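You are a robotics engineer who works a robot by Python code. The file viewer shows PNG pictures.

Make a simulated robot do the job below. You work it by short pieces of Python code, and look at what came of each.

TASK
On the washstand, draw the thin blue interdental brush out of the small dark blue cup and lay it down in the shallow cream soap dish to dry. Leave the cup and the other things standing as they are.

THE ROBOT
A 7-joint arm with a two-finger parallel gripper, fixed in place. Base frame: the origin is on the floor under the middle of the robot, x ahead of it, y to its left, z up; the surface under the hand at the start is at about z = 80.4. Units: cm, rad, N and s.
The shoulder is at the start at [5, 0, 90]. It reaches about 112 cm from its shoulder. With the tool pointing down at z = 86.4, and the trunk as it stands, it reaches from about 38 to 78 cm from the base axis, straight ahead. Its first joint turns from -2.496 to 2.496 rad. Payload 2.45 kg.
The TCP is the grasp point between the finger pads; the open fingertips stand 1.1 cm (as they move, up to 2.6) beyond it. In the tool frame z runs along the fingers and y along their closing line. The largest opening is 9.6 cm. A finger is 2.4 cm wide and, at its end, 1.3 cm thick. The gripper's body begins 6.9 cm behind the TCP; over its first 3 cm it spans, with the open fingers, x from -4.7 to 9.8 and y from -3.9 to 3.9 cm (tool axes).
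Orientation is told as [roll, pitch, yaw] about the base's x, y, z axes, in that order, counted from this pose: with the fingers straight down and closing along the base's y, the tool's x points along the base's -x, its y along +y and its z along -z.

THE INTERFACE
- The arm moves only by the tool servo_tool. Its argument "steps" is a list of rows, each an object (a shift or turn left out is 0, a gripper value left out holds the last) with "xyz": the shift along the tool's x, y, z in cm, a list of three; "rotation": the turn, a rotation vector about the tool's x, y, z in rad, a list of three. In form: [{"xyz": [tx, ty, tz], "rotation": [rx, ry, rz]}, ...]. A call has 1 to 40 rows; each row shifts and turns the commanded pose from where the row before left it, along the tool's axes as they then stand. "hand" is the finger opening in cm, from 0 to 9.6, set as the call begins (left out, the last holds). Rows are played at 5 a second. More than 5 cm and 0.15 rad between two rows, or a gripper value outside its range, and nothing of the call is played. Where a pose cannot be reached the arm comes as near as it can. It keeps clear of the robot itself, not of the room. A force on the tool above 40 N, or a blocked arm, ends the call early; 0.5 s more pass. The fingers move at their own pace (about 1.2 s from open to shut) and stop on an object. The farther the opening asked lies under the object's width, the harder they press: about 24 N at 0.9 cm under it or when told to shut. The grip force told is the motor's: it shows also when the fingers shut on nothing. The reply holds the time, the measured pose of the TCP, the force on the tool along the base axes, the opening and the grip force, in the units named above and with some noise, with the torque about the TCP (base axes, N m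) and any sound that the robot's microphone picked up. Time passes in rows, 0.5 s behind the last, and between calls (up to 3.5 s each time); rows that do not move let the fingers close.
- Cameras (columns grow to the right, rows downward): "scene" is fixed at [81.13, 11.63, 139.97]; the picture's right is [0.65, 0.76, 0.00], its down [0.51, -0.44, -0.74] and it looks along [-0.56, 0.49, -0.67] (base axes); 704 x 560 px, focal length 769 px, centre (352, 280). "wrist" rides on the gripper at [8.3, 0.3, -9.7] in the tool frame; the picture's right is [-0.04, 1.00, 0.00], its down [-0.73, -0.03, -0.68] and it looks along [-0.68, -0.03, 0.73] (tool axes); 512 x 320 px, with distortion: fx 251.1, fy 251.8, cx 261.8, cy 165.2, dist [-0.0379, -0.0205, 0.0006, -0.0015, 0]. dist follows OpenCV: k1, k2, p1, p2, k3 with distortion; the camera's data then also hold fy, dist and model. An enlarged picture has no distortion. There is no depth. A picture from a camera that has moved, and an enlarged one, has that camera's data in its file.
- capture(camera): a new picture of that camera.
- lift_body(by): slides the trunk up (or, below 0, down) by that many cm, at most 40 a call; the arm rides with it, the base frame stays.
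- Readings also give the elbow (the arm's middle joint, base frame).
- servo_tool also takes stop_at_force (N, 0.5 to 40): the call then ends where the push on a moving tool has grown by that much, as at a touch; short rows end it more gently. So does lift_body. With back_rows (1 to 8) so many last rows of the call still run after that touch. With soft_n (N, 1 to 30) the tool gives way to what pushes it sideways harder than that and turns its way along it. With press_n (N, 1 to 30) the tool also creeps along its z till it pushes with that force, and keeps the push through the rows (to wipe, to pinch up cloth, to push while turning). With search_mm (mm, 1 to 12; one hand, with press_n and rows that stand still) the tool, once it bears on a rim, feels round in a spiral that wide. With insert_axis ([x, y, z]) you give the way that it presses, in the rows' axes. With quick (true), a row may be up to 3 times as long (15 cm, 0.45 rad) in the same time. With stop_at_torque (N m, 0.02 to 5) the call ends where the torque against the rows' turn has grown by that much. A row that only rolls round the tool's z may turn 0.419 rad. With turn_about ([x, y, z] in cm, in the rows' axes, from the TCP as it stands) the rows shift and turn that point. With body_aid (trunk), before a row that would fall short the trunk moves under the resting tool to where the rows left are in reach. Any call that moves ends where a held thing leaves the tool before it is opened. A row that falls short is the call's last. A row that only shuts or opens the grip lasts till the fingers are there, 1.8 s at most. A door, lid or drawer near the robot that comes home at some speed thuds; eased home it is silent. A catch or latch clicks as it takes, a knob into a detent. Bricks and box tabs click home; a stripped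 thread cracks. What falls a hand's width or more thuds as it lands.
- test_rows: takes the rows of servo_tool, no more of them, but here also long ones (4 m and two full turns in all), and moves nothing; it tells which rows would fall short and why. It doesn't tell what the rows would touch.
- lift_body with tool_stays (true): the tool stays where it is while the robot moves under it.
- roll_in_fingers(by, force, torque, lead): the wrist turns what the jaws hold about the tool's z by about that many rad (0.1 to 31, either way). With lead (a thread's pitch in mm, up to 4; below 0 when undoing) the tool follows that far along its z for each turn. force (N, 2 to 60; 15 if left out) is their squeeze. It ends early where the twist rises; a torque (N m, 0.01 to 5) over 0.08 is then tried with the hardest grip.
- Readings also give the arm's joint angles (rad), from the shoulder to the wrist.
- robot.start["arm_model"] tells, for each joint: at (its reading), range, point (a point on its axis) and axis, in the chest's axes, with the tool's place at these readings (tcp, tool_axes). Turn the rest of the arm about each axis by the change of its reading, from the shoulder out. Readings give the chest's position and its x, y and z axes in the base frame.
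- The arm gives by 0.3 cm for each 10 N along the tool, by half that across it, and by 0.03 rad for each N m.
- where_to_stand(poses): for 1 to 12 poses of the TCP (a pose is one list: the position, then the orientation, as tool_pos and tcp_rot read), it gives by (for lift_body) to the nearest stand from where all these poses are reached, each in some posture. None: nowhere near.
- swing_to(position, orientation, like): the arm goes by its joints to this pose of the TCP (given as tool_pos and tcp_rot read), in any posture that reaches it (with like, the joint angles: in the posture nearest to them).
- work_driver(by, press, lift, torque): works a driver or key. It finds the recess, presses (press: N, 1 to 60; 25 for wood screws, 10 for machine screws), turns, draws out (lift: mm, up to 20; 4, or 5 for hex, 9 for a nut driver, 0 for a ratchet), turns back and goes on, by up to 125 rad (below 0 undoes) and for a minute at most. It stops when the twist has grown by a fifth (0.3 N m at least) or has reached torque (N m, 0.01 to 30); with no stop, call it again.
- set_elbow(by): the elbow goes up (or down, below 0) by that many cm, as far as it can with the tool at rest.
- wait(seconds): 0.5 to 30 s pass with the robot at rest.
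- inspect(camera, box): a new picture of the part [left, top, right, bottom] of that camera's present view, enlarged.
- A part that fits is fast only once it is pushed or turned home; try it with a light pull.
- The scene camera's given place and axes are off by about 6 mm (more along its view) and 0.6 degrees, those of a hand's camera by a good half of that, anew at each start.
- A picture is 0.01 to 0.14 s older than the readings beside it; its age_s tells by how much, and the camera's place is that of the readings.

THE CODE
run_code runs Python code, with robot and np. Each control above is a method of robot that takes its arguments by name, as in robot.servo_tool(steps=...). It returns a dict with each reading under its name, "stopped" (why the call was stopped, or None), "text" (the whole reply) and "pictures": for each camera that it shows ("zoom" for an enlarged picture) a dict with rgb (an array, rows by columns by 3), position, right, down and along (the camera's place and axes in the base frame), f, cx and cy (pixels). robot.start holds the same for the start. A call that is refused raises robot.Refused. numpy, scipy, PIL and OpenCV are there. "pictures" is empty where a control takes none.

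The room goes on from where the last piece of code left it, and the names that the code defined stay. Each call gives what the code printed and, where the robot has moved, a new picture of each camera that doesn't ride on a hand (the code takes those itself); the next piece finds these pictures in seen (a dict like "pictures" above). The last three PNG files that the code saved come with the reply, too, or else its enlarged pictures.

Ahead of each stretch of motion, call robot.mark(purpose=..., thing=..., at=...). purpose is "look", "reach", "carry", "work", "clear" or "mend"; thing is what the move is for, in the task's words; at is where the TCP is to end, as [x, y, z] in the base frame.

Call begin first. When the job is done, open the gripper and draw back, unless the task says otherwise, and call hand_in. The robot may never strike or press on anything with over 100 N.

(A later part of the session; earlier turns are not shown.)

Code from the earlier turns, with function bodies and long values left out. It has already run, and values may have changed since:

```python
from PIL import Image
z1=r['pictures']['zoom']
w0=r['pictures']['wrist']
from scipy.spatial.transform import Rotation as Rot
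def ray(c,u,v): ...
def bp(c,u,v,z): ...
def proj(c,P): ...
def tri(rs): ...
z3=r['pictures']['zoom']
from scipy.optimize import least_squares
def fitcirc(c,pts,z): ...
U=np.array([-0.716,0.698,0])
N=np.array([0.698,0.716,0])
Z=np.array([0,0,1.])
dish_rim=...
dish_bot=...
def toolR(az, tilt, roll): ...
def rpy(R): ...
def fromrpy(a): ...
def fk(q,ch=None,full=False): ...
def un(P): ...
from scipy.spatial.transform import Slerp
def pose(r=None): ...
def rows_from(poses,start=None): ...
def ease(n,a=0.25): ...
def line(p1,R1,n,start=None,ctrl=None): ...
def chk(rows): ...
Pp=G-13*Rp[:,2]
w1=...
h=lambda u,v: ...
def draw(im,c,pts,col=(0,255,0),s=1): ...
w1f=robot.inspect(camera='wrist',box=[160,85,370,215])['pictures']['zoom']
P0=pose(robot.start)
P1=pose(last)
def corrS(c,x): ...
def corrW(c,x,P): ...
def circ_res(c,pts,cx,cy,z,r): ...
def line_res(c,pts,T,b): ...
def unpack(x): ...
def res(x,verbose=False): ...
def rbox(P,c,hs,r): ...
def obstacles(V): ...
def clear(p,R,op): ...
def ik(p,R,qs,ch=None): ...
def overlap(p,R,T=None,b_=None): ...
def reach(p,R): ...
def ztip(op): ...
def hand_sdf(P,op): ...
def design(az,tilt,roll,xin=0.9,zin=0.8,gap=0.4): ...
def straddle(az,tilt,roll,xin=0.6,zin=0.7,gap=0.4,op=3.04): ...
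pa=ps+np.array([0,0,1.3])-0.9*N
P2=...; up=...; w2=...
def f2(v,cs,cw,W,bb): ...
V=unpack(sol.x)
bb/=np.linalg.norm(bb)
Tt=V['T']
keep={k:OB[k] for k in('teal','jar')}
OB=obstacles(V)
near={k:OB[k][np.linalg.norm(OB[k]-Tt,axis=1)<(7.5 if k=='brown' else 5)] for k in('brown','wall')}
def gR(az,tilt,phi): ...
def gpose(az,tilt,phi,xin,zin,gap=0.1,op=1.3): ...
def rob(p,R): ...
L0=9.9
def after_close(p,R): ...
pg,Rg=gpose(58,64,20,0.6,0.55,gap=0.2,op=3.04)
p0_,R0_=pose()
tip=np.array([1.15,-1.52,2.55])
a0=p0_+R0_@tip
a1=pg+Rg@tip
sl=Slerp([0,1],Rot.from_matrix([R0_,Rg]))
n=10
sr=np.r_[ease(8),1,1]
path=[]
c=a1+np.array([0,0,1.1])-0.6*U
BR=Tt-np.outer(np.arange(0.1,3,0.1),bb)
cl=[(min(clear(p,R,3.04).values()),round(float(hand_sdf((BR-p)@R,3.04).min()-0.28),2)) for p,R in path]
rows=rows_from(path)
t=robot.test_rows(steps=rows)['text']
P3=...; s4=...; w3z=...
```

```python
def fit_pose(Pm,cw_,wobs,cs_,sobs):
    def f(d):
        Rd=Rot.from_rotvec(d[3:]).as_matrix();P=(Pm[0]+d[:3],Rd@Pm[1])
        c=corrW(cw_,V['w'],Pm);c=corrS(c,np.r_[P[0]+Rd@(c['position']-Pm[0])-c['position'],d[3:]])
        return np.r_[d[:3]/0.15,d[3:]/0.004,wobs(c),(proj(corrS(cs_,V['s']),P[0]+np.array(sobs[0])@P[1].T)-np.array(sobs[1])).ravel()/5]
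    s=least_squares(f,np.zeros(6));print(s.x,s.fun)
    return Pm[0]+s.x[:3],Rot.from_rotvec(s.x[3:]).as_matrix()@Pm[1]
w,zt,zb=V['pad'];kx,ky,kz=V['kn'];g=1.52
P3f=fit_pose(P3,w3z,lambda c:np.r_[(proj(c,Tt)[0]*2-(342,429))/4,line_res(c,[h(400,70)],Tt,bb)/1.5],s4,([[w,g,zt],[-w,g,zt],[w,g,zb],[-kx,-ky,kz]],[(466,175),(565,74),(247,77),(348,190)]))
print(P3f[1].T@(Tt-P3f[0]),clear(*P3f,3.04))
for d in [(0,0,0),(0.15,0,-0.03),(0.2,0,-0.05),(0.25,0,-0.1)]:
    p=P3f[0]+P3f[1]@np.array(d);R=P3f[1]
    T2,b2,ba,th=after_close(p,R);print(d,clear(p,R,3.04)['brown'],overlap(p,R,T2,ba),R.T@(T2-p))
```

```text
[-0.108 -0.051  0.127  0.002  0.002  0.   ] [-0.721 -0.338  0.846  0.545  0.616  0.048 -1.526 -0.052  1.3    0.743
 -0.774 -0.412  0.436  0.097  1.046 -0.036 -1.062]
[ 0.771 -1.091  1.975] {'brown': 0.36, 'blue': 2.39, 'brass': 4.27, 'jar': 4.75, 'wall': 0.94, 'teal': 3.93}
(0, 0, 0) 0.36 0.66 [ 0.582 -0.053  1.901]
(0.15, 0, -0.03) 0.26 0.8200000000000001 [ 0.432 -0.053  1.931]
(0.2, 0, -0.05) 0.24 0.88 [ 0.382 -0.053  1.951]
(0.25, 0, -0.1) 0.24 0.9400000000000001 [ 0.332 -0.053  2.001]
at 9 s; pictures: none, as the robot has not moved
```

```python
robot.mark(purpose='reach',thing='thin blue interdental brush',at=(P3[0]+P3[1]@np.array([0.25,0.03,-0.05])).tolist())
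last=robot.servo_tool(steps=[{'xyz':[0.125,0.015,-0.025]}]*2,stop_at_force=5);print(last['text'])
if last['stopped'] is None:
    last=robot.servo_tool(steps=[{'xyz':[0,0,0]}],hand=0.0);print(last['text'])
P4=pose()
w4z=robot.inspect(camera='wrist',box=[175,25,365,145])['pictures']['zoom'];up(w4z,'w4z.png')
s5=robot.inspect(camera='scene',box=[465,58,540,122])['pictures']['zoom']
Image.fromarray(np.clip(s5['rgb']*1.6,0,255).astype(np.uint8)).save('s5.png')
```

```text
clock: 10.1
tool_pos: [21.96, 92.28, 90.8]
tcp_rot: [0.671, -0.989, 0.25]
ft_force: [0.7, 0.3, 1.8]
moment: [0.0, -0.04, 0.0]
gripper_width: 3.04
grip_force: 0.2
joint angles: [-1.152, 0.555, -0.258, -0.01, -0.99, 0.251, 1.499]
elbow: [10.2, 50.12, 104.29]
joints allow a turn about the tool's z of: [1.92, -4.538]
trunk travel left (down, up): [-56.0, 8.0]
chest position: [0.06, 0.09, 98.3]
chest axes: [[1.0, 0.0, 0.0001], [0.0, 1.0, -0.0004], [-0.0001, 0.0004, 1.0]]
clock: 11.5
tool_pos: [21.91, 92.47, 90.94]
tcp_rot: [0.68, -0.981, 0.242]
ft_force: [-2.2, 1.0, 2.7]
mean force: [-0.27, 0.68, 2.05]
moment: [0.19, 0.17, 0.03]
gripper_width: 0.67
grip_force: 22.8
joint angles: [-1.159, 0.555, -0.251, -0.012, -0.981, 0.248, 1.496]
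elbow: [10.17, 50.0, 103.98]
joints allow a turn about the tool's z of: [1.92, -4.538]
trunk travel left (down, up): [-56.0, 8.0]
chest position: [0.06, 0.08, 98.3]
chest axes: [[1.0, 0.0001, 0.0001], [-0.0001, 1.0, -0.0003], [-0.0001, 0.0003, 1.0]]
at 11 s; pictures: scene, w4z.png, s5.png
```

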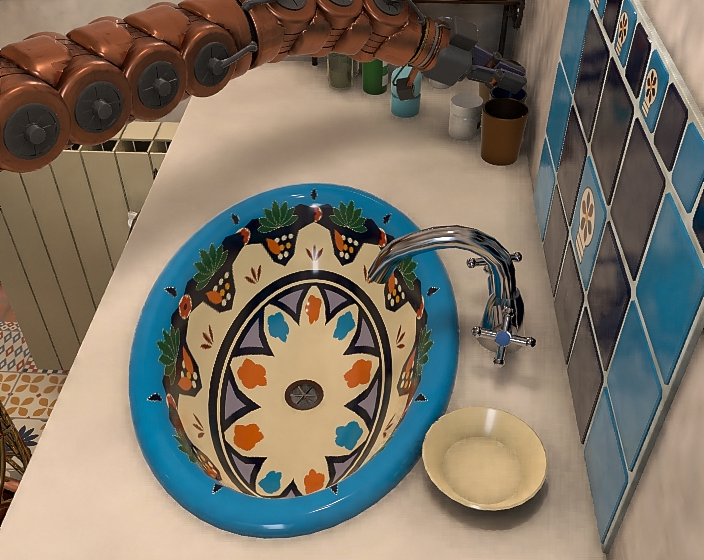

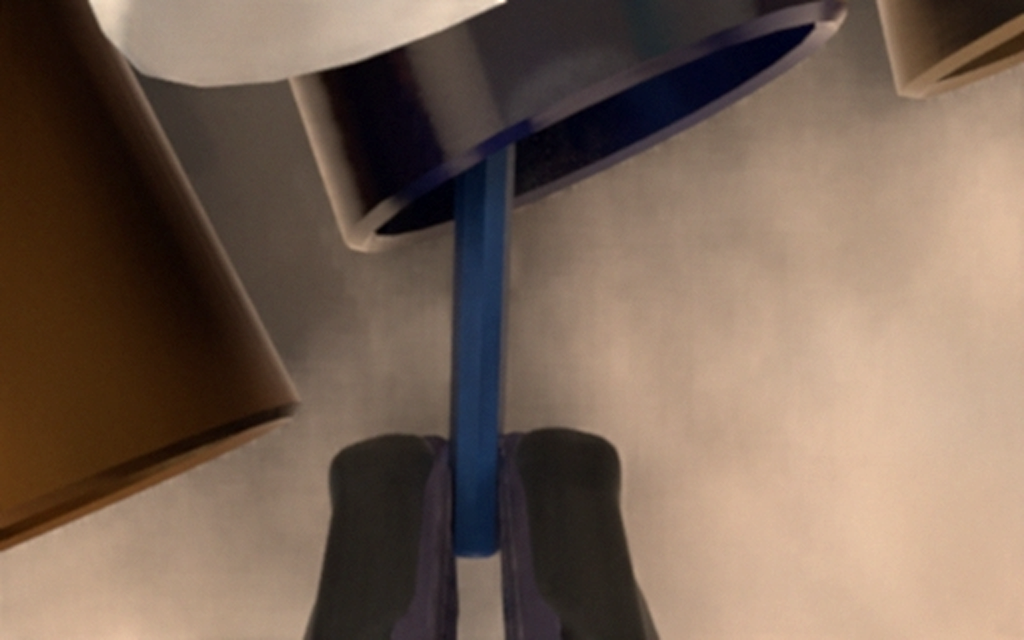

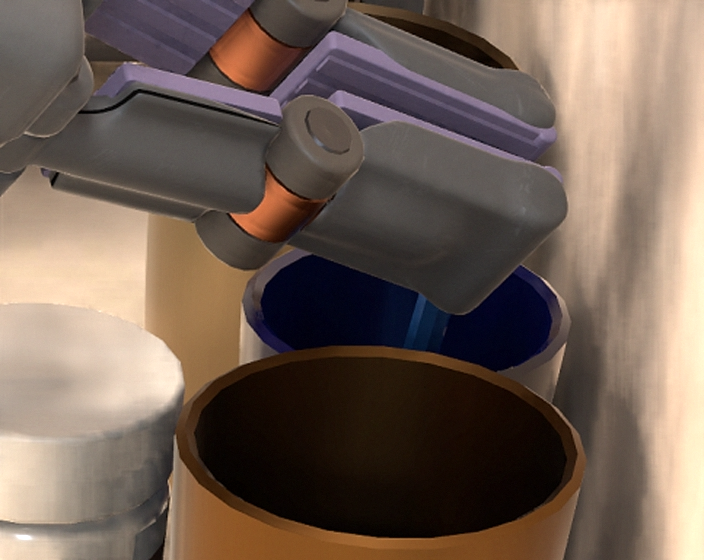

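```python
p,R=pose()
pl=p+10.5*Z-2.2*U-1.2*N
path=line(pl,R,12,ctrl=p+7*Z-1.4*U-0.1*N)
rows=rows_from(path);print(chk(rows));t=robot.test_rows(steps=rows)['text'];print(t)
if t.startswith('every row'):
    robot.mark(purpose='carry',thing='thin blue interdental brush',at=pl.tolist())
    last=robot.servo_tool(steps=rows);print(last['text'])
    P5=pose()
    w5=robot.inspect(camera='wrist',box=[140,0,396,160])['pictures']['zoom'];up(w5,'w5.png')
    s6=robot.inspect(camera='scene',box=[450,10,590,130])['pictures']['zoom']
    Image.fromarray(np.clip(s6['rgb']*1.5,0,255).astype(np.uint8)).save('s6.png')
```

```text
(np.float64(1.412887452895522), np.float64(1.1998631322033108e-16))
every row is in reach
clock: 14.1
tool_pos: [22.46, 90.14, 101.41]
tcp_rot: [0.662, -0.984, 0.256]
ft_force: [-0.4, 0.6, 0.1]
moment: [-0.02, 0.0, 0.02]
gripper_width: 0.6
grip_force: 23.4
joint angles: [-1.1, 0.445, -0.284, 0.066, -0.817, 0.241, 1.503]
elbow: [10.6, 47.71, 115.24]
joints allow a turn about the tool's z of: [2.094, -4.538]
trunk travel left (down, up): [-56.0, 8.0]
chest position: [0.02, -0.03, 98.64]
chest axes: [[1.0, 0.0, 0.0], [0.0, 1.0, -0.0004], [0.0, 0.0004, 1.0]]
at 14 s; pictures: scene, w5.png, s6.png
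```

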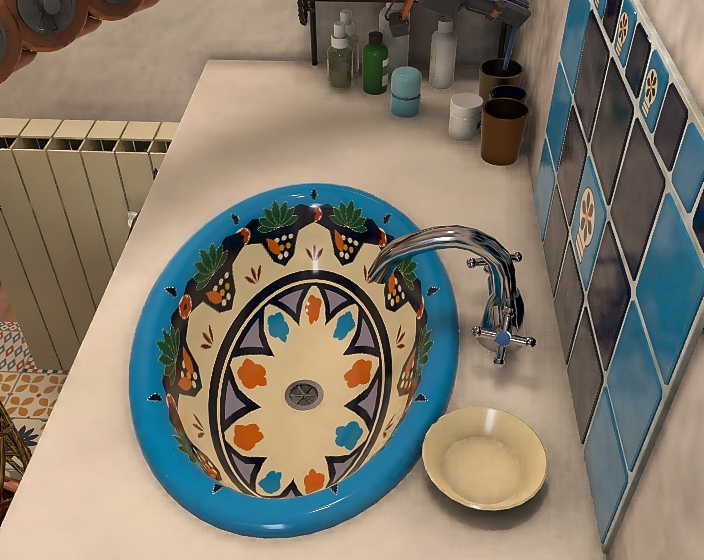

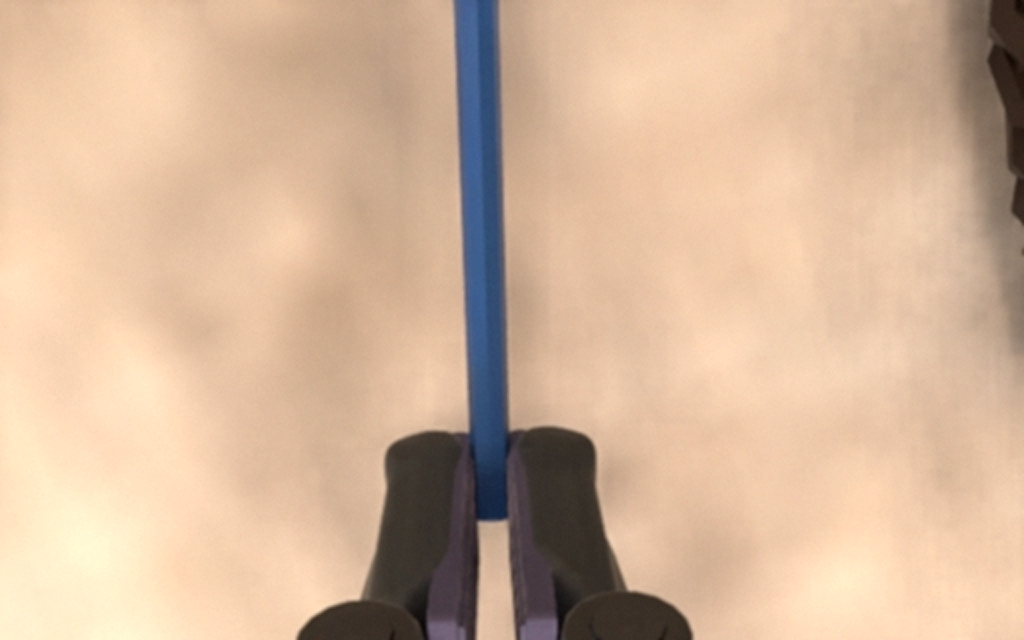

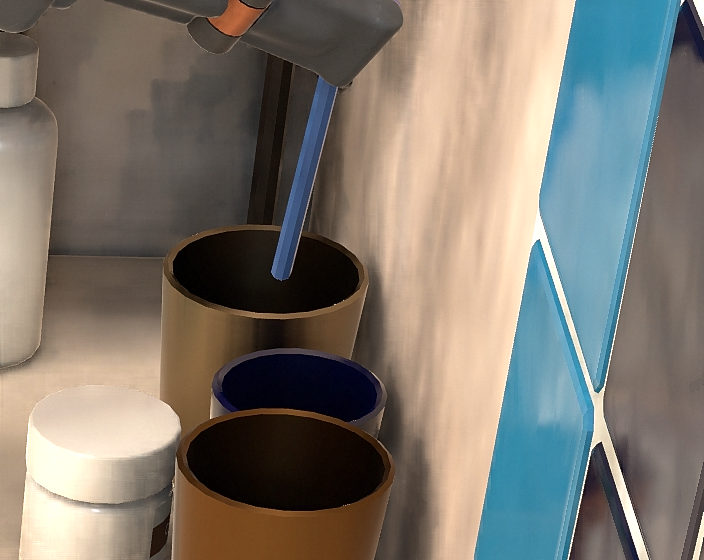

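```python
def inplane(c,u,v,P):
    o,d=ray(c,u,v);o=P[1].T@(o-P[0]);d=P[1].T@d;return o-d*o[1]/d[1]
cs6=corrS(s6,V['s'])
E=inplane(cs6,281,275,P5);M=inplane(cs6,325,92,P5);print(E,M)
dt=(E-M)/np.linalg.norm(E-M)
cw5=corrW(w5,V['w'],P5)
ss=np.arange(0,4,0.02);px=proj(cw5,P5[0]+(M-np.outer(ss,dt))@P5[1].T)*2
i=np.argmin(abs(px[:,1]-517));A=M-ss[i]*dt;print('top',A,px[i],'len',np.linalg.norm(E-A),'dir',dt,np.degrees(np.arccos(dt[2])))
print('dish',V['dish'],un(V['dish'][:3]))
cz3=corrS(z3,V['s'])
print('inner rim',fitcirc(cz3,[(109,262),(126,312),(188,395),(285,452),(390,472),(497,445),(572,380),(597,300),(120,190)],V['dish'][2]))
print('faucet handle',un(V['fh']))
```

```text
[9.146 0.    6.318] [2.818 0.    3.058]
top [0.311 0.    1.767] [516.901 517.007] len 9.938153299009892 dir [0.889 0.    0.458] 62.74700173984413
dish [58.06  47.401 82.853  5.51  80.749  3.615] [-8.485 74.465 82.853]
inner rim (array([58.01 , 47.516,  5.362]), np.float64(0.03258321232837908))
faucet handle [ 2.677 76.789 86.379]
at 14 s; pictures: none, as the robot has not moved
```

```python
def lay_pose(D,az,pitch=9.0,rfar=4.95,lift=0.08):
    R=toolR(az,90-np.degrees(np.arccos(dt[2]))-pitch,180)
    hd=np.array([np.cos(np.radians(az)),np.sin(np.radians(az)),0])
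    zE=D[2]-(5.36-rfar)*1.2+0.29+lift
    return np.r_[D[:2],zE]+rfar*hd-R@E,R
def dish_pts(D):
    a=np.radians(np.arange(0,360,2))
    return np.vstack([np.c_[D[0]+r*np.cos(a),D[1]+r*np.sin(a),np.full(len(a),D[2]-dz)] for r,dz in[(5.51,0),(5.36,0),(5.1,0.31),(4.8,0.67)]])
D=V['dish'][:3].copy()
for pitch in[8,9,10]:
    pd,Rd=lay_pose(D,100,pitch);print(pitch,pd,hand_sdf((dish_pts(D)-pd)@Rd,0.6).min(),pd+Rd@A-D)
pd,Rd=lay_pose(D,100,9.5);print(reach(pd,Rd))
def unb(u,n,z): return u*U+n*N+z*Z
fa=[(64.2,87.3),(66,91),(69.9,93.8),(74.9,92.5),(77.8,86.7),(78.2,82)]
FA=np.array([unb(u,n,z) for n,z in fa for u in(7.5,9,10.5)]+[unb(2.7+3*np.cos(t),76.8+3*np.sin(t),86.6) for t in np.arange(0,6.3,0.5)])
p,R=pose();ph=pd+2.5*Z
c1=unb(36,68,108);c2=unb(ph@U,68,114)
sl=Slerp([0,1],Rot.from_matrix([R,Rd]));n=27
ts=np.linspace(0,1,400);Bz=np.array([(1-s)**3*p+3*s*(1-s)**2*c1+3*s*s*(1-s)*c2+s**3*ph for s in ts])
arc=np.r_[0,np.cumsum(np.linalg.norm(np.diff(Bz,axis=0),axis=1))];arc/=arc[-1]
path=[(np.array([np.interp(s,arc,Bz[:,k]) for k in range(3)]),sl(min(t,1)).as_matrix()) for s,t in zip(ease(n),np.r_[ease(n-3),1,1,1])]
HP=np.array([[x,y,z] for x in(-4.7,4) for y in(-4,4) for z in(-7,-13)]+[[11,y,z] for y in(-2,2) for z in(-8.4,-13)]+[[x,y,2.6] for x in(-1.2,1.2) for y in(-1.6,1.6)]+[E.tolist()])
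for q,Rq in path:
    Hw=q+HP@Rq.T;Bw=q+np.linspace(A,E,10)@Rq.T
    print(un(q),'wrist',un(q-21*Rq[:,2]),'end',un(Bw[-1]),'maxn',round((Hw@N).max(),1),'tap',round(hand_sdf((FA-q)@Rq,0.6).min(),1),round(np.linalg.norm(FA[:,None]-Bw,axis=2).min(),1))
rows=rows_from(path);print(chk(rows),robot.test_rows(steps=rows_from(path+[(pd,Rd)]))['text'])
```

```text
8 [59.062 41.721 85.68 ] 0.15366736203796277 [ 0.849 -4.817  1.261]
9 [59.053 41.773 85.866] 0.3249642842654233 [ 0.845 -4.792  1.433]
10 [59.043 41.829 86.052] 0.4972893492067439 [ 0.84  -4.764  1.604]
every row is in reach
[ 46.671  80.035 101.509] wrist [ 42.812  61.577 110.746] end [50.52  81.234 91.149] maxn 82.9 tap 31.9 38.0
[ 46.151  79.509 101.799] wrist [ 42.532  61.103 111.237] end [50.153 80.644 91.49 ] maxn 82.4 tap 31.8 37.5
[ 45.216  78.694 102.262] wrist [ 41.986  60.394 112.042] end [49.472 79.733 92.046] maxn 81.6 tap 31.6 36.5
[ 43.793  77.672 102.868] wrist [ 41.084  59.558 113.139] end [48.407 78.596 92.797] maxn 80.7 tap 30.7 35.2
[ 41.825  76.53  103.576] wrist [ 39.741  58.716 114.498] end [46.896 77.339 93.717] maxn 79.6 tap 29.3 33.3
[ 39.277  75.343 104.34 ] wrist [ 37.881  57.989 116.08 ] end [44.9   76.067 94.779] maxn 78.5 tap 27.5 31.0
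[ 36.133  74.173 105.114] wrist [ 35.381  57.426 117.761] end [42.34  74.872 95.919] maxn 77.4 tap 25.5 28.3
[ 32.769  73.163 105.781] wrist [ 32.541  57.128 119.338] end [39.532 73.909 96.991] maxn 76.4 tap 23.3 25.3
[ 29.336  72.32  106.316] wrist [ 29.504  57.088 120.77 ] end [36.618 73.184 97.963] maxn 75.6 tap 20.3 22.4
[ 25.854  71.613 106.72 ] wrist [ 26.284  57.264 122.046] end [33.612 72.664 98.829] maxn 74.8 tap 17.5 19.6
[ 22.337  71.022 106.99 ] wrist [ 22.891  57.622 123.149] end [30.52  72.327 99.581] maxn 74.2 tap 14.9 17.0
[ 18.798  70.533 107.12 ] wrist [ 19.335  58.133 124.059] end [ 27.346  72.154 100.203] maxn 73.6 tap 12.7 14.7
[ 15.244  70.136 107.097] wrist [ 15.624  58.771 124.751] end [ 24.095  72.13  100.675] maxn 73.1 tap 11.1 12.8
[ 11.687  69.824 106.903] wrist [ 11.773  59.514 125.197] end [ 20.771  72.243 100.972] maxn 72.6 tap 10.2 11.1
[  8.14   69.595 106.514] wrist [  7.799  60.342 125.363] end [ 17.385  72.484 101.061] maxn 72.5 tap 9.8 9.6
[  4.622  69.446 105.896] wrist [  3.727  61.238 125.204] end [ 13.953  72.843 100.902] maxn 72.8 tap 9.4 8.3
[  1.161  69.381 105.002] wrist [ -0.406  62.186 124.668] end [ 10.503  73.315 100.439] maxn 73.3 tap 9.8 7.5
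[ -2.194  69.402 103.77 ] wrist [ -4.54   63.177 123.688] end [ 7.081 73.896 99.606] maxn 73.9 tap 10.9 7.1
[ -5.362  69.518 102.122] wrist [ -8.505  64.127 122.173] end [ 3.786 74.535 98.288] maxn 74.5 tap 12.4 6.9
[-8.208 69.733 99.976] wrist [-12.057  64.98  120.066] end [ 0.79  75.181 96.386] maxn 75.2 tap 13.9 7.8
[-10.464  70.032  97.401] wrist [-14.89   65.743 117.476] end [-1.61  75.816 93.98 ] maxn 75.8 tap 13.2 7.5
[-11.864  70.344  94.87 ] wrist [-16.714  66.367 114.911] end [-3.127 76.366 91.56 ] maxn 76.4 tap 12.6 5.8
[-12.614  70.625  92.627] wrist [-17.724  66.827 112.638] end [-3.953 76.789 89.379] maxn 76.8 tap 12.1 4.6
[-12.953  70.851  90.819] wrist [-18.15   67.112 110.819] end [-4.318 77.062 87.591] maxn 77.1 tap 11.8 4.2
[-13.073  71.014  89.51 ] wrist [-18.27   67.275 109.51 ] end [-4.438 77.225 86.282] maxn 77.3 tap 11.7 4.2
[-13.099  71.112  88.722] wrist [-18.297  67.373 108.722] end [-4.465 77.323 85.494] maxn 77.4 tap 11.7 4.3
[-13.101  71.145  88.459] wrist [-18.299  67.406 108.459] end [-4.467 77.356 85.231] maxn 77.4 tap 11.6 4.4
(np.float64(3.5760243857036573), np.float64(0.12484977030926475)) every row is in reach
at 14 s; pictures: scene
```

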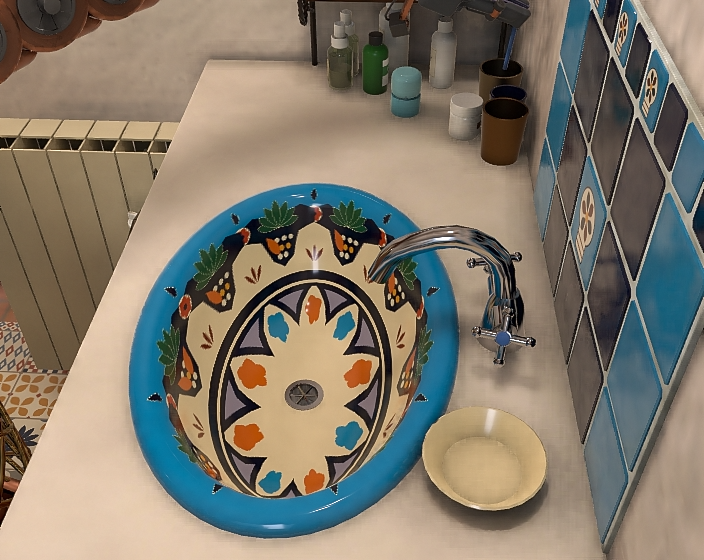

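```python
pd,Rd=lay_pose(D,100,8.5);p,R=pose();ph=pd+2.0*Z
sl=Slerp([0,1],Rot.from_matrix([R,Rd]))
Bz=np.array([(1-s)**3*p+3*s*(1-s)**2*c1+3*s*s*(1-s)*c2+s**3*ph for s in ts])
arc=np.r_[0,np.cumsum(np.linalg.norm(np.diff(Bz,axis=0),axis=1))];arc/=arc[-1]
path=[(np.array([np.interp(s,arc,Bz[:,k]) for k in range(3)]),sl(min(t,1)).as_matrix()) for s,t in zip(ease(n),np.r_[ease(n-3),1,1,1])]
rows=rows_from(path);t=robot.test_rows(steps=rows)['text'];print(chk(rows),t)
if t.startswith('every row'):
    robot.mark(purpose='carry',thing='thin blue interdental brush',at=pd.tolist())
    last=robot.servo_tool(steps=rows);print(last['text']);print(ph,rpy(Rd))
    P6=pose()
    w6=robot.inspect(camera='wrist',box=[120,0,408,180])['pictures']['zoom'];up(w6,'w6.png',1.2)
    s7=robot.inspect(camera='scene',box=[400,380,580,530])['pictures']['zoom']
    Image.fromarray(s7['rgb']).save('s7.png')
```

```text
(np.float64(3.5966794482759075), np.float64(0.12502464064510896)) every row is in reach
clock: 19.9
tool_pos: [59.2, 41.64, 87.61]
tcp_rot: [0.001, 0.33, -1.389]
ft_force: [0.2, -0.5, 0.4]
moment: [-0.01, 0.03, -0.01]
gripper_width: 0.6
grip_force: 22.8
joint angles: [-1.077, 0.349, 0.398, 0.161, -0.04, 0.417, 1.744]
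elbow: [42.02, 23.12, 120.59]
joints allow a turn about the tool's z of: [1.222, -4.712]
trunk travel left (down, up): [-56.0, 8.0]
chest position: [0.02, -0.04, 98.69]
chest axes: [[1.0, 0.0, 0.0], [0.0, 1.0, -0.0003], [0.0, 0.0003, 1.0]]
[59.057 41.747 87.773] [ 0.     0.327 -1.396]
at 20 s; pictures: scene, w6.png, s7.png
```

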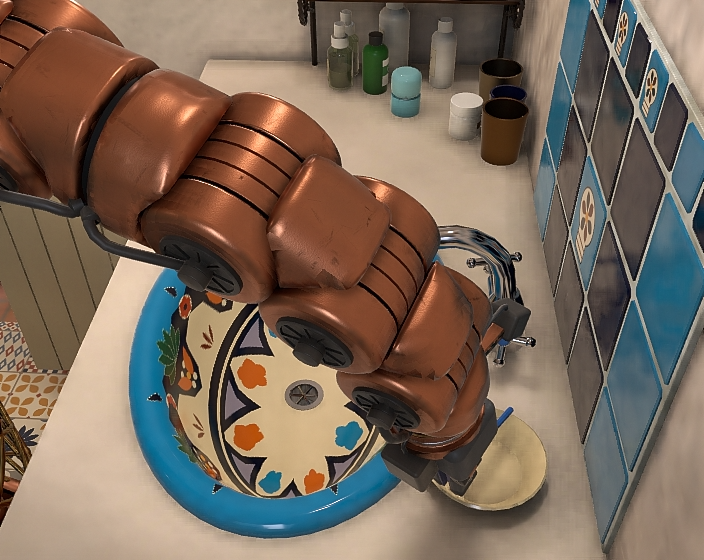

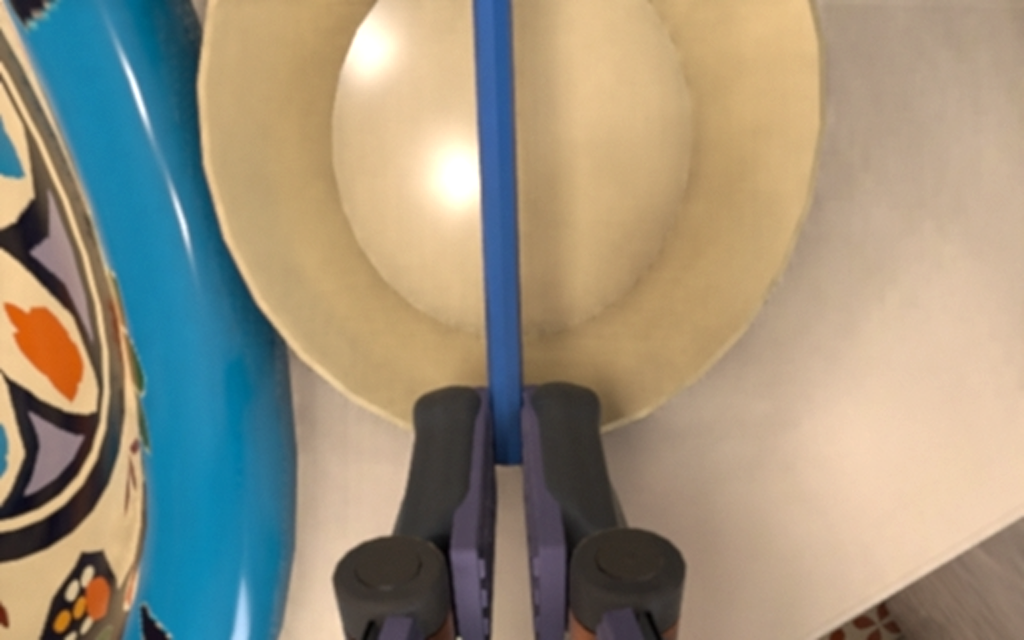

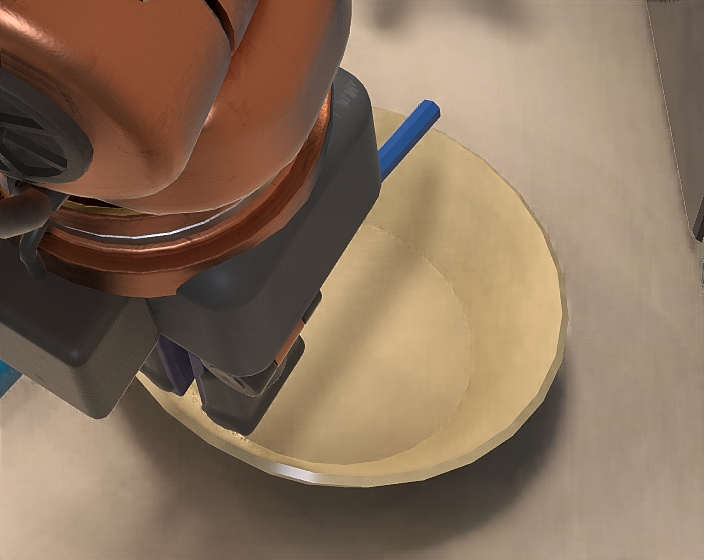

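```python
cw6=corrW(w6,V['w'],P6)
rim6=[h(*x) for x in[(208,5),(197,80),(203,160),(222,235),(255,302),(295,354),(350,399),(410,431),(605,431),(690,386),(745,333),(785,268),(812,200),(826,115),(822,35)]]
bot6=[h(*x) for x in[(372,8),(342,65),(332,130),(341,205),(372,265),(410,305),(600,313),(655,260),(685,190),(694,120),(680,55)]]
def f(x):
    sc=V['s']+np.r_[x[6:9],0,0,0];Ee=E+np.r_[x[9],0,x[10]]
    return np.r_[circ_res(cw6,rim6,*x[:4])/1.2,circ_res(cw6,bot6,*x[:2],*x[4:6])/1.5,circ_res(corrS(z3,sc),dish_rim,*x[:4])/2.5,circ_res(corrS(z3,sc),dish_bot,*x[:2],*x[4:6])/2.5,x[6:9]/0.2,
      (proj(corrS(s7,sc),P6[0]+P6[1]@Ee)[0]-(430,110))/2,line_res(corrS(s7,sc),[(384,163)],P6[0]+P6[1]@Ee,P6[1]@(Ee-A)/np.linalg.norm(Ee-A))/2,x[9:11]/0.25]
s=least_squares(f,np.r_[V['dish'],np.zeros(5)]);print(s.x,np.sqrt(np.mean(s.fun**2)),np.sqrt(np.diag(np.linalg.inv(s.jac.T@s.jac))))
print(V['dish'],proj(corrS(s7,V['s']),P6[0]+P6[1]@E),proj(cw6,P6[0]+P6[1]@A)*2)
print('finger corners',proj(corrS(s7,V['s']+np.r_[s.x[6:9],0,0,0]),P6[0]+np.array([[-1.15,1.5,2.55],[1.15,1.5,2.55]])@P6[1].T))
D2=s.x[:3];E2=E+np.r_[s.x[9],0,s.x[10]];print(np.linalg.norm(E2-A))
```

```text
[58.133 47.37  82.872  5.522 80.739  3.619  0.108 -0.073  0.068 -0.402
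 -0.592] 0.6728368161543575 [0.011 0.021 0.085 0.025 0.098 0.019 0.079 0.121 0.141 0.078 0.156]
[58.06  47.401 82.853  5.51  80.749  3.615] [[443.753 109.605]] [[524.186 463.719]]
finger corners [[259.456 445.267]
 [314.176 358.331]]
9.316243769449255
at 20 s; pictures: none, as the robot has not moved
```

```python
pairs=[(w0,P0),(w1,P1),(w2,P2),(w3z,P3),(w4z,P4),(w5,P5),(w6,P6)]
camR=lambda c:np.c_[c['right'],c['down'],c['along']]
for c,P in pairs: print(P[1].T@(c['position']-P[0]),Rot.from_matrix(P[1].T@camR(c)).as_rotvec())
Rtc=Rot.from_matrix([P[1].T@camR(c) for c,P in pairs]).mean().as_matrix()
ptc=np.mean([(camR(c)@Rtc.T).T@(c['position']-P[0]) for c,P in pairs],0);print(ptc)
def tpose(c):
    R=Rot.from_matrix(camR(c)@Rtc.T).as_matrix();return c['position']-R@ptc,R
for c,P in pairs: print(tpose(c)[0],tpose(c)[0]-P[0])
print('cmds',Pp,pa,pg,pl,ph)
```

```text
[ 8.45  0.44 -9.81] [-0.576 -0.598  1.53 ]
[ 8.145  0.514 -9.784] [-0.573 -0.6    1.53 ]
[ 8.334  0.559 -9.66 ] [-0.576 -0.599  1.528]
[ 8.488  0.599 -9.752] [-0.574 -0.597  1.529]
[ 8.295  0.327 -9.826] [-0.577 -0.597  1.528]
[ 8.36   0.096 -9.683] [-0.576 -0.597  1.528]
[ 8.351  0.229 -9.602] [-0.576 -0.599  1.529]
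[ 8.346  0.395 -9.731]
[ 44.459  35.69  108.642] [-0.101  0.05   0.082]
[19.84  81.02  96.621] [-0.05   0.09   0.191]
[21.323 91.735 91.815] [-0.117  0.125 -0.005]
[21.988 92.553 90.993] [-0.232  0.103 -0.057]
[21.922 92.377 91.013] [ 0.012 -0.093  0.073]
[ 22.669  90.    101.281] [ 0.209 -0.14  -0.129]
[59.024 41.65  87.491] [-0.176  0.01  -0.119]
cmds [19.909 80.872 96.256] [21.418 91.647 91.787] [22.025 92.331 90.998] [ 22.648  90.075 101.44 ] [59.057 41.747 87.773]
at 20 s; pictures: none, as the robot has not moved
```

```python
c1_=corrW(w1,V['w'],P1);pc=P1[1].T@(c1_['position']-P1[0]);Rc=P1[1].T@camR(c1_)
def wc(c,P,dp=np.zeros(3)):
    d=dict(c);d['position']=P[0]+P[1]@(pc+dp);M_=P[1]@Rc
    d['right'],d['down'],d['along']=M_.T;return d
g=1.52
fpts=np.array([[w,-g,zt],[-w,-g,zt],[-w,-g,zb],[w,-g,zb],[w,g,zt],[-w,g,zt],[-w,g,zb],[w,g,zb],[kx,-ky,kz],[kx,ky,kz]])
fobs=np.array([(374,110),(393,272),(356,507),(331,342),(631,100),(625,266),(672,498),(685,332),(195,362),(819,341)])
s=least_squares(lambda d:(proj(wc(w1f,P1,d),P1[0]+fpts@P1[1].T)*2-fobs).ravel(),np.zeros(3));print(s.x,s.fun.round());pc=pc+s.x
cw6=wc(w6,P6);print('A px',proj(cw6,P6[0]+P6[1]@A)*2)
def f(x):
    sc=V['s']+np.r_[x[6:9],0,0,0];Ee=E+np.r_[x[9],0,x[10]];sc5=V['s']+np.r_[x[11:14],0,0,0];de=(Ee-A)/np.linalg.norm(Ee-A)
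    return np.r_[circ_res(cw6,rim6,*x[:4])/1.2,circ_res(cw6,bot6,*x[:2],*x[4:6])/1.5,circ_res(corrS(z3,sc),dish_rim,*x[:4])/2.5,circ_res(corrS(z3,sc),dish_bot,*x[:2],*x[4:6])/2.5,x[6:9]/0.2,x[11:14]/0.15,
      (proj(corrS(s7,sc),P6[0]+P6[1]@Ee)[0]-(431,109))/2,line_res(corrS(s7,sc),[(384,163)],P6[0]+P6[1]@Ee,P6[1]@de)/2,
      (proj(corrS(s7,sc),P6[0]+P6[1]@np.array([-1.1,1.45,2.45]))[0]-(247,435))/4,
      (proj(corrS(s6,sc5),P5[0]+P5[1]@Ee)[0]-(282,272))/2,line_res(corrS(s6,sc5),[(325,92)],P5[0]+P5[1]@Ee,P5[1]@de)/2,
      (proj(corrS(s6,sc5),P5[0]+P5[1]@np.array([1.1,-1.45,2.45]))[0]-(345,88))/3]
s=least_squares(f,np.r_[V['dish'],np.zeros(8)]);print(s.x,s.fun[-16:],np.sqrt(np.diag(np.linalg.inv(s.jac.T@s.jac))))
D2=s.x[:3];E2=E+np.r_[s.x[9],0,s.x[10]];print(E2,np.linalg.norm(E2-A),(E2-A)/np.linalg.norm(E2-A));sc6=V['s']+np.r_[s.x[6:9],0,0,0]
print(P6[0]+P6[1]@E2-D2,P6[0]+P6[1]@A-D2)
```

```text
[0.028 0.016 0.003] [ -1.  -7.  -0.  -5.  12.   9.   8.  -1.   1.  -7.   1.  -7. -11.   9.
 -11.  -3.   1.   3.   1.   4.]
A px [[508.313 449.873]]
[58.408 47.192 83.127  5.478 81.012  3.591  0.211  0.001 -0.078 -0.291
 -0.122 -0.001  0.065  0.151] [ 1.057  0.006 -0.388 -0.004  0.435  1.006  0.066  0.514  0.061  1.524
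  0.211 -0.308  0.329 -0.405  1.18  -0.84 ] [0.011 0.02  0.068 0.021 0.079 0.017 0.068 0.104 0.135 0.064 0.094 0.091
 0.115 0.079]
[8.855 0.    6.196] 9.623436327003526 [0.888 0.    0.46 ]
[-1.08   4.663  1.49 ] [ 0.637 -4.699  2.912]
at 20 s; pictures: none, as the robot has not moved
```

```python
E=E2;dt=(E-A)/np.linalg.norm(E-A);A=A-0.15*dt
R=P6[1];hd=R@dt;hd[2]=0;hd/=np.linalg.norm(hd)
rf=4.95
pd=np.r_[D2[:2],D2[2]-(5.33-rf)*1.2+0.29+0.05]+rf*hd-R@E
clr=hand_sdf((dish_pts(D2)-pd)@R,0.6).min()
print(pd-P6[0],clr,hand_sdf((dish_pts(D2)-pd)@R,1.6).min(),pd+R@A-D2)
if clr>0.1:
    rows=rows_from(line(pd,R,6))
    robot.mark(purpose='carry',thing='thin blue interdental brush',at=pd.tolist())
    last=robot.servo_tool(steps=rows,stop_at_force=3);print(last['text'])
    P7=pose()
    w7=robot.inspect(camera='wrist',box=[120,0,408,180])['pictures']['zoom'];up(w7,'w7.png',1.2)
    s8=robot.inspect(camera='scene',box=[400,380,580,530])['pictures']['zoom']
    Image.fromarray(s8['rgb']).save('s8.png')
```

```text
[ 0.187  0.206 -1.606] 0.09960439764802553 0.12511823566763103 [ 0.851 -4.639  1.328]
at 20 s; pictures: none, as the robot has not moved
```

```python
pd=pd+0.08*Z+0.04*hd
rows=rows_from(line(pd,R,6))
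robot.mark(purpose='carry',thing='thin blue interdental brush',at=pd.tolist())
last=robot.servo_tool(steps=rows,stop_at_force=3);print(last['text'])
P7=pose()
w7=robot.inspect(camera='wrist',box=[120,0,408,180])['pictures']['zoom'];up(w7,'w7.png',1.2)
s8=robot.inspect(camera='scene',box=[400,380,580,530])['pictures']['zoom']
Image.fromarray(s8['rgb']).save('s8.png')
print(pd,proj(corrS(s8,sc6),pd+np.array([E,[-1.1,1.45,2.45]])@R.T))
```

```text
clock: 22.0
tool_pos: [59.51, 41.96, 86.01]
tcp_rot: [0.001, 0.334, -1.392]
ft_force: [1.2, -0.6, 0.3]
moment: [0.1, 0.03, -0.03]
gripper_width: 0.6
grip_force: 22.8
joint angles: [-1.077, 0.361, 0.398, 0.161, -0.012, 0.41, 1.73]
elbow: [42.13, 23.43, 119.68]
joints allow a turn about the tool's z of: [1.222, -4.712]
trunk travel left (down, up): [-56.0, 8.0]
chest position: [0.02, -0.05, 98.69]
chest axes: [[1.0, 0.0, 0.0], [0.0, 1.0, -0.0002], [0.0, 0.0002, 1.0]]
[59.38  41.885 86.084] [[435.055 148.619]
 [260.334 473.52 ]]
at 22 s; pictures: scene, w7.png, s8.png
```

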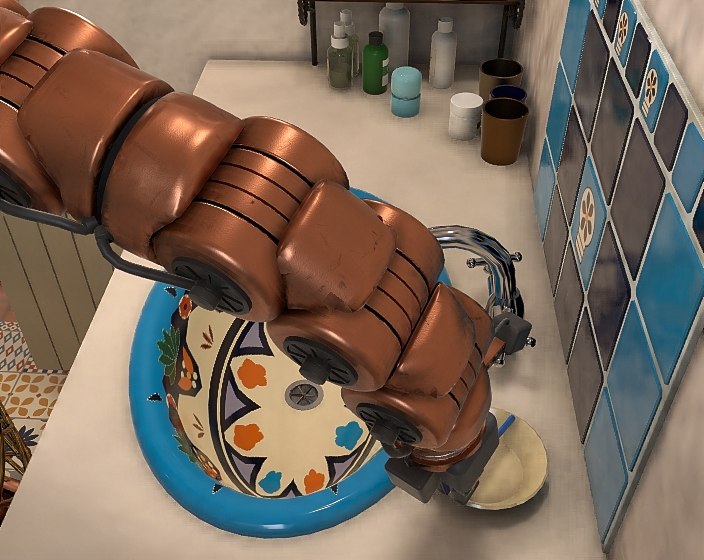

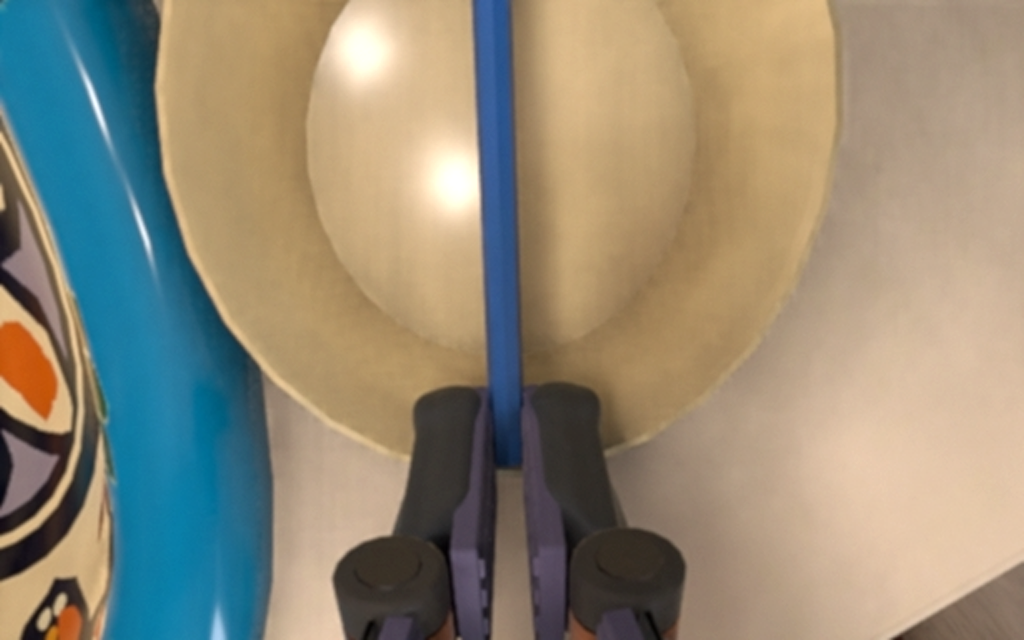

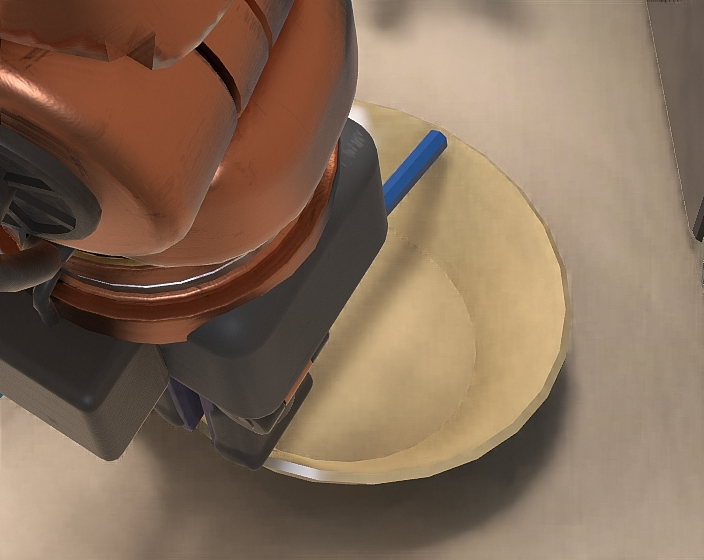

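```python
p,R=pose();pe=p+13*Z-4*N
robot.mark(purpose='clear',thing='thin blue interdental brush',at=pe.tolist())
last=robot.servo_tool(steps=[{'xyz':[0,0,0]}],hand=2.0);print(last['text'])
w8=robot.inspect(camera='wrist',box=[120,0,408,180])['pictures']['zoom'];up(w8,'w8.png',1.2)
rows=rows_from(line(pe,R,9,ctrl=p+7*Z));t=robot.test_rows(steps=rows)['text'];print(t)
if t.startswith('every row'):
    last=robot.servo_tool(steps=rows);print(last['text'])
P9=pose()
w9=robot.capture(camera='wrist')['pictures']['wrist'];up(w9,'w9.png',1.2)
s9=robot.inspect(camera='scene',box=[400,390,570,530])['pictures']['zoom']
Image.fromarray(s9['rgb']).save('s9.png')
```

```text
clock: 22.7
tool_pos: [59.5, 42.0, 86.0]
tcp_rot: [0.001, 0.334, -1.392]
ft_force: [0.3, 0.2, -0.3]
mean force: [0.29, -0.51, 0.59]
moment: [0.0, -0.01, 0.03]
gripper_width: 2.01
grip_force: 0.1
joint angles: [-1.077, 0.361, 0.398, 0.159, -0.012, 0.41, 1.73]
elbow: [42.39, 23.69, 119.53]
joints allow a turn about the tool's z of: [1.222, -4.712]
trunk travel left (down, up): [-56.0, 8.0]
chest position: [0.02, -0.04, 98.69]
chest axes: [[1.0, 0.0001, 0.0], [-0.0001, 1.0, -0.0003], [0.0, 0.0003, 1.0]]
every row is in reach
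clock: 24.9
tool_pos: [56.48, 39.09, 99.13]
tcp_rot: [-0.001, 0.328, -1.393]
ft_force: [0.0, -0.4, 0.4]
moment: [0.02, -0.02, 0.0]
gripper_width: 2.01
grip_force: 0.1
joint angles: [-1.007, 0.257, 0.351, 0.197, -0.171, 0.45, 1.871]
elbow: [39.69, 18.48, 129.74]
joints allow a turn about the tool's z of: [1.222, -4.887]
trunk travel left (down, up): [-56.0, 8.0]
chest position: [0.02, -0.05, 98.69]
chest axes: [[1.0, 0.0, 0.0], [0.0, 1.0, -0.0003], [0.0, 0.0003, 1.0]]
at 25 s; pictures: scene, w8.png, w9.png, s9.png
```

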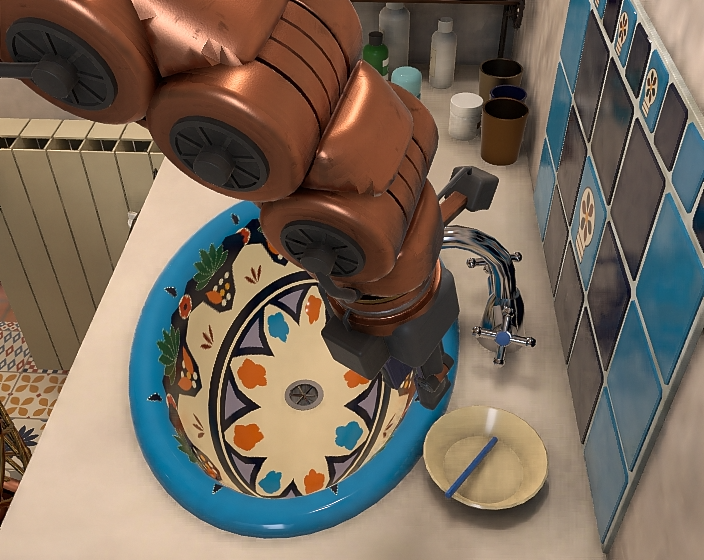

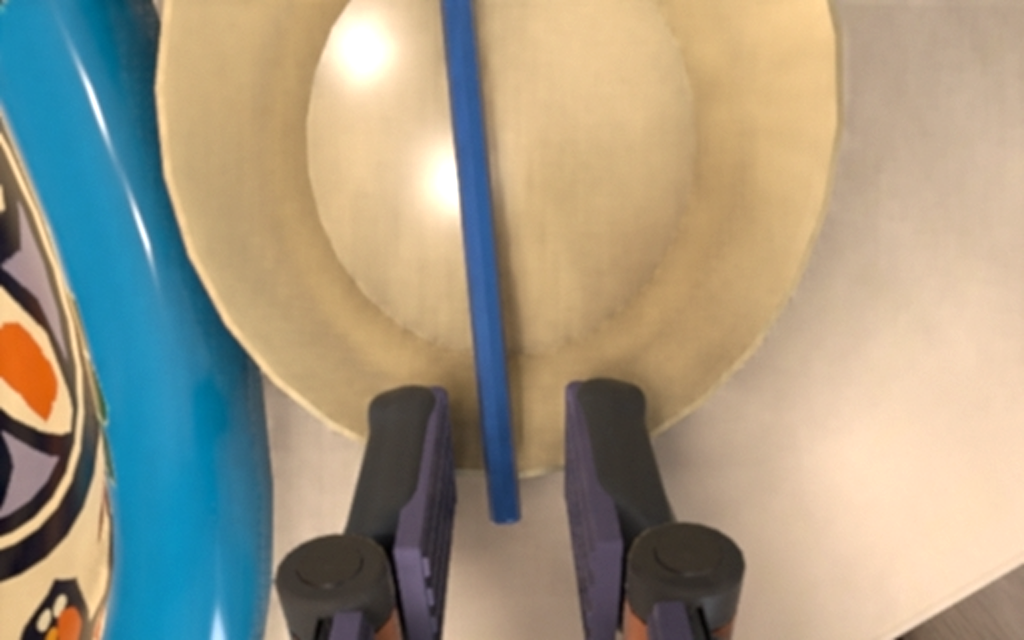

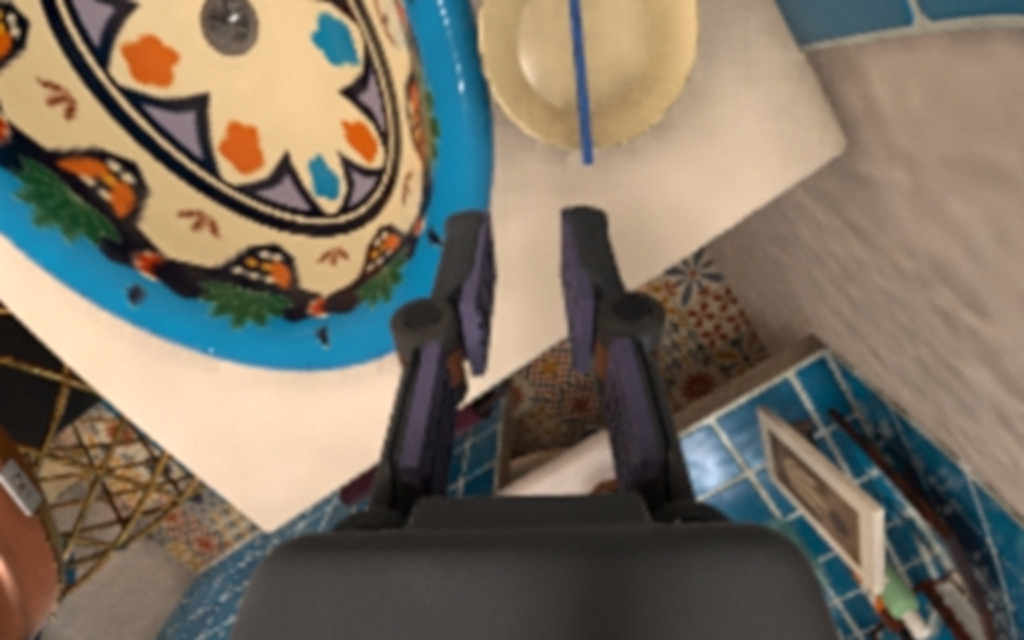

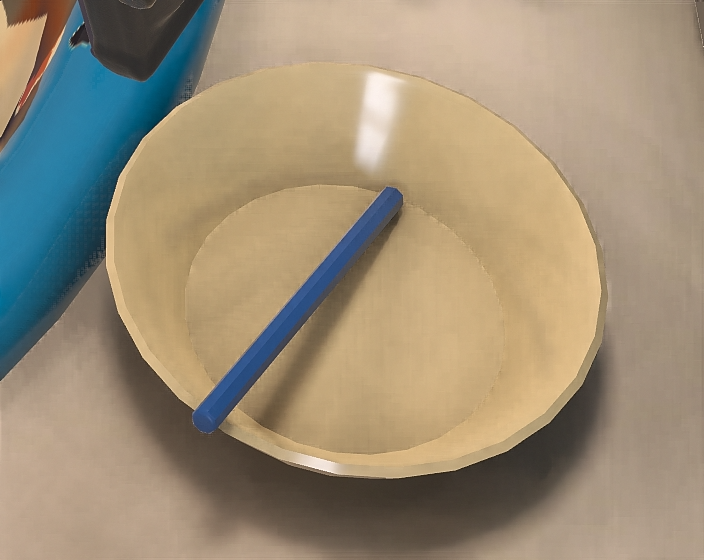

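```python
s10=robot.inspect(camera='scene',box=[400,390,570,530])['pictures']['zoom']
def bluec(im):
    im=im.astype(int);m=(im[...,2]>im[...,0]+30);m[:,:185]=False;m[:170]=False;return np.argwhere(m).mean(0),m.sum()
print(bluec(s9['rgb']),bluec(s10['rgb']))
c=corrS(s10,V['s']);a=bp(c,395,197,81.05);b_=bp(c,205,420,83.3);m=(a+b_)/2
print('length',np.linalg.norm(a-b_),'centre off',np.linalg.norm(m[:2]-V['dish'][:2]-[0,0.15]),'tilt',np.degrees(np.arcsin(2.25/np.linalg.norm(a-b_))))
e=robot.inspect(camera='scene',box=[440,40,560,170])['pictures']['zoom']
Image.fromarray(np.hstack([z1['rgb'],e['rgb']])).save('cmp.png');Image.fromarray(s10['rgb']).save('s10.png')
```

```text
(array([314.981, 290.636]), np.int64(6324)) (array([315.037, 290.592]), np.int64(6324))
length 9.412233135692231 centre off 1.3359410977083332 tilt 13.830512926520877
at 25 s; pictures: cmp.png, s10.png
```

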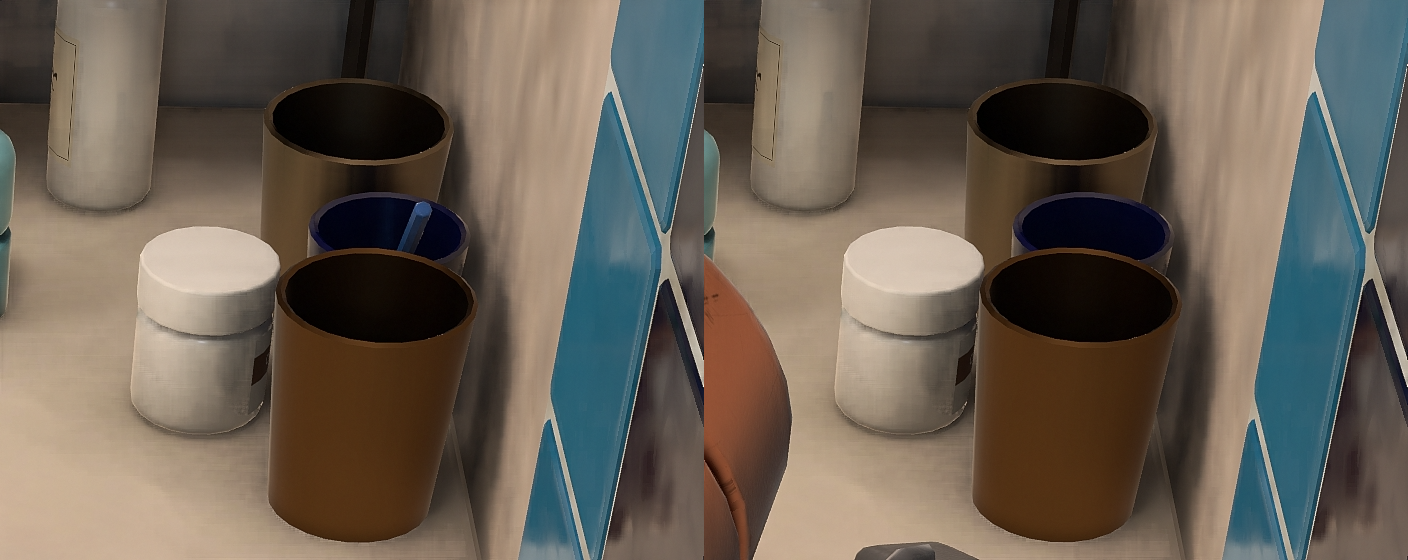

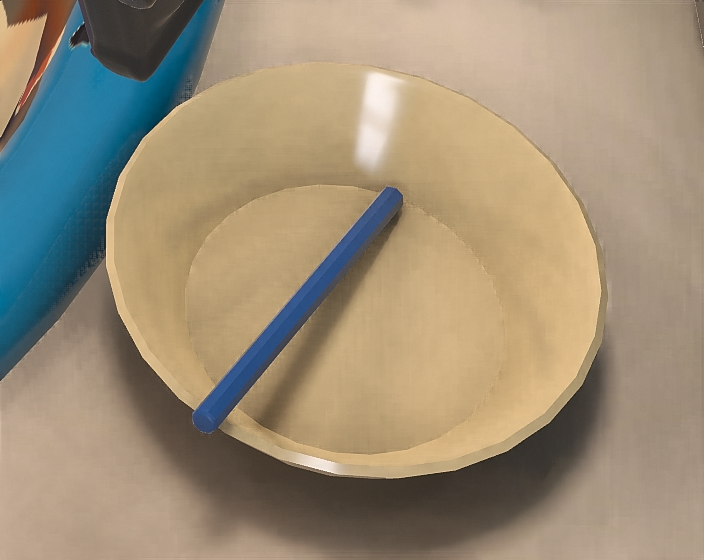

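Request:
hand_in()

```text
Handed in.
```

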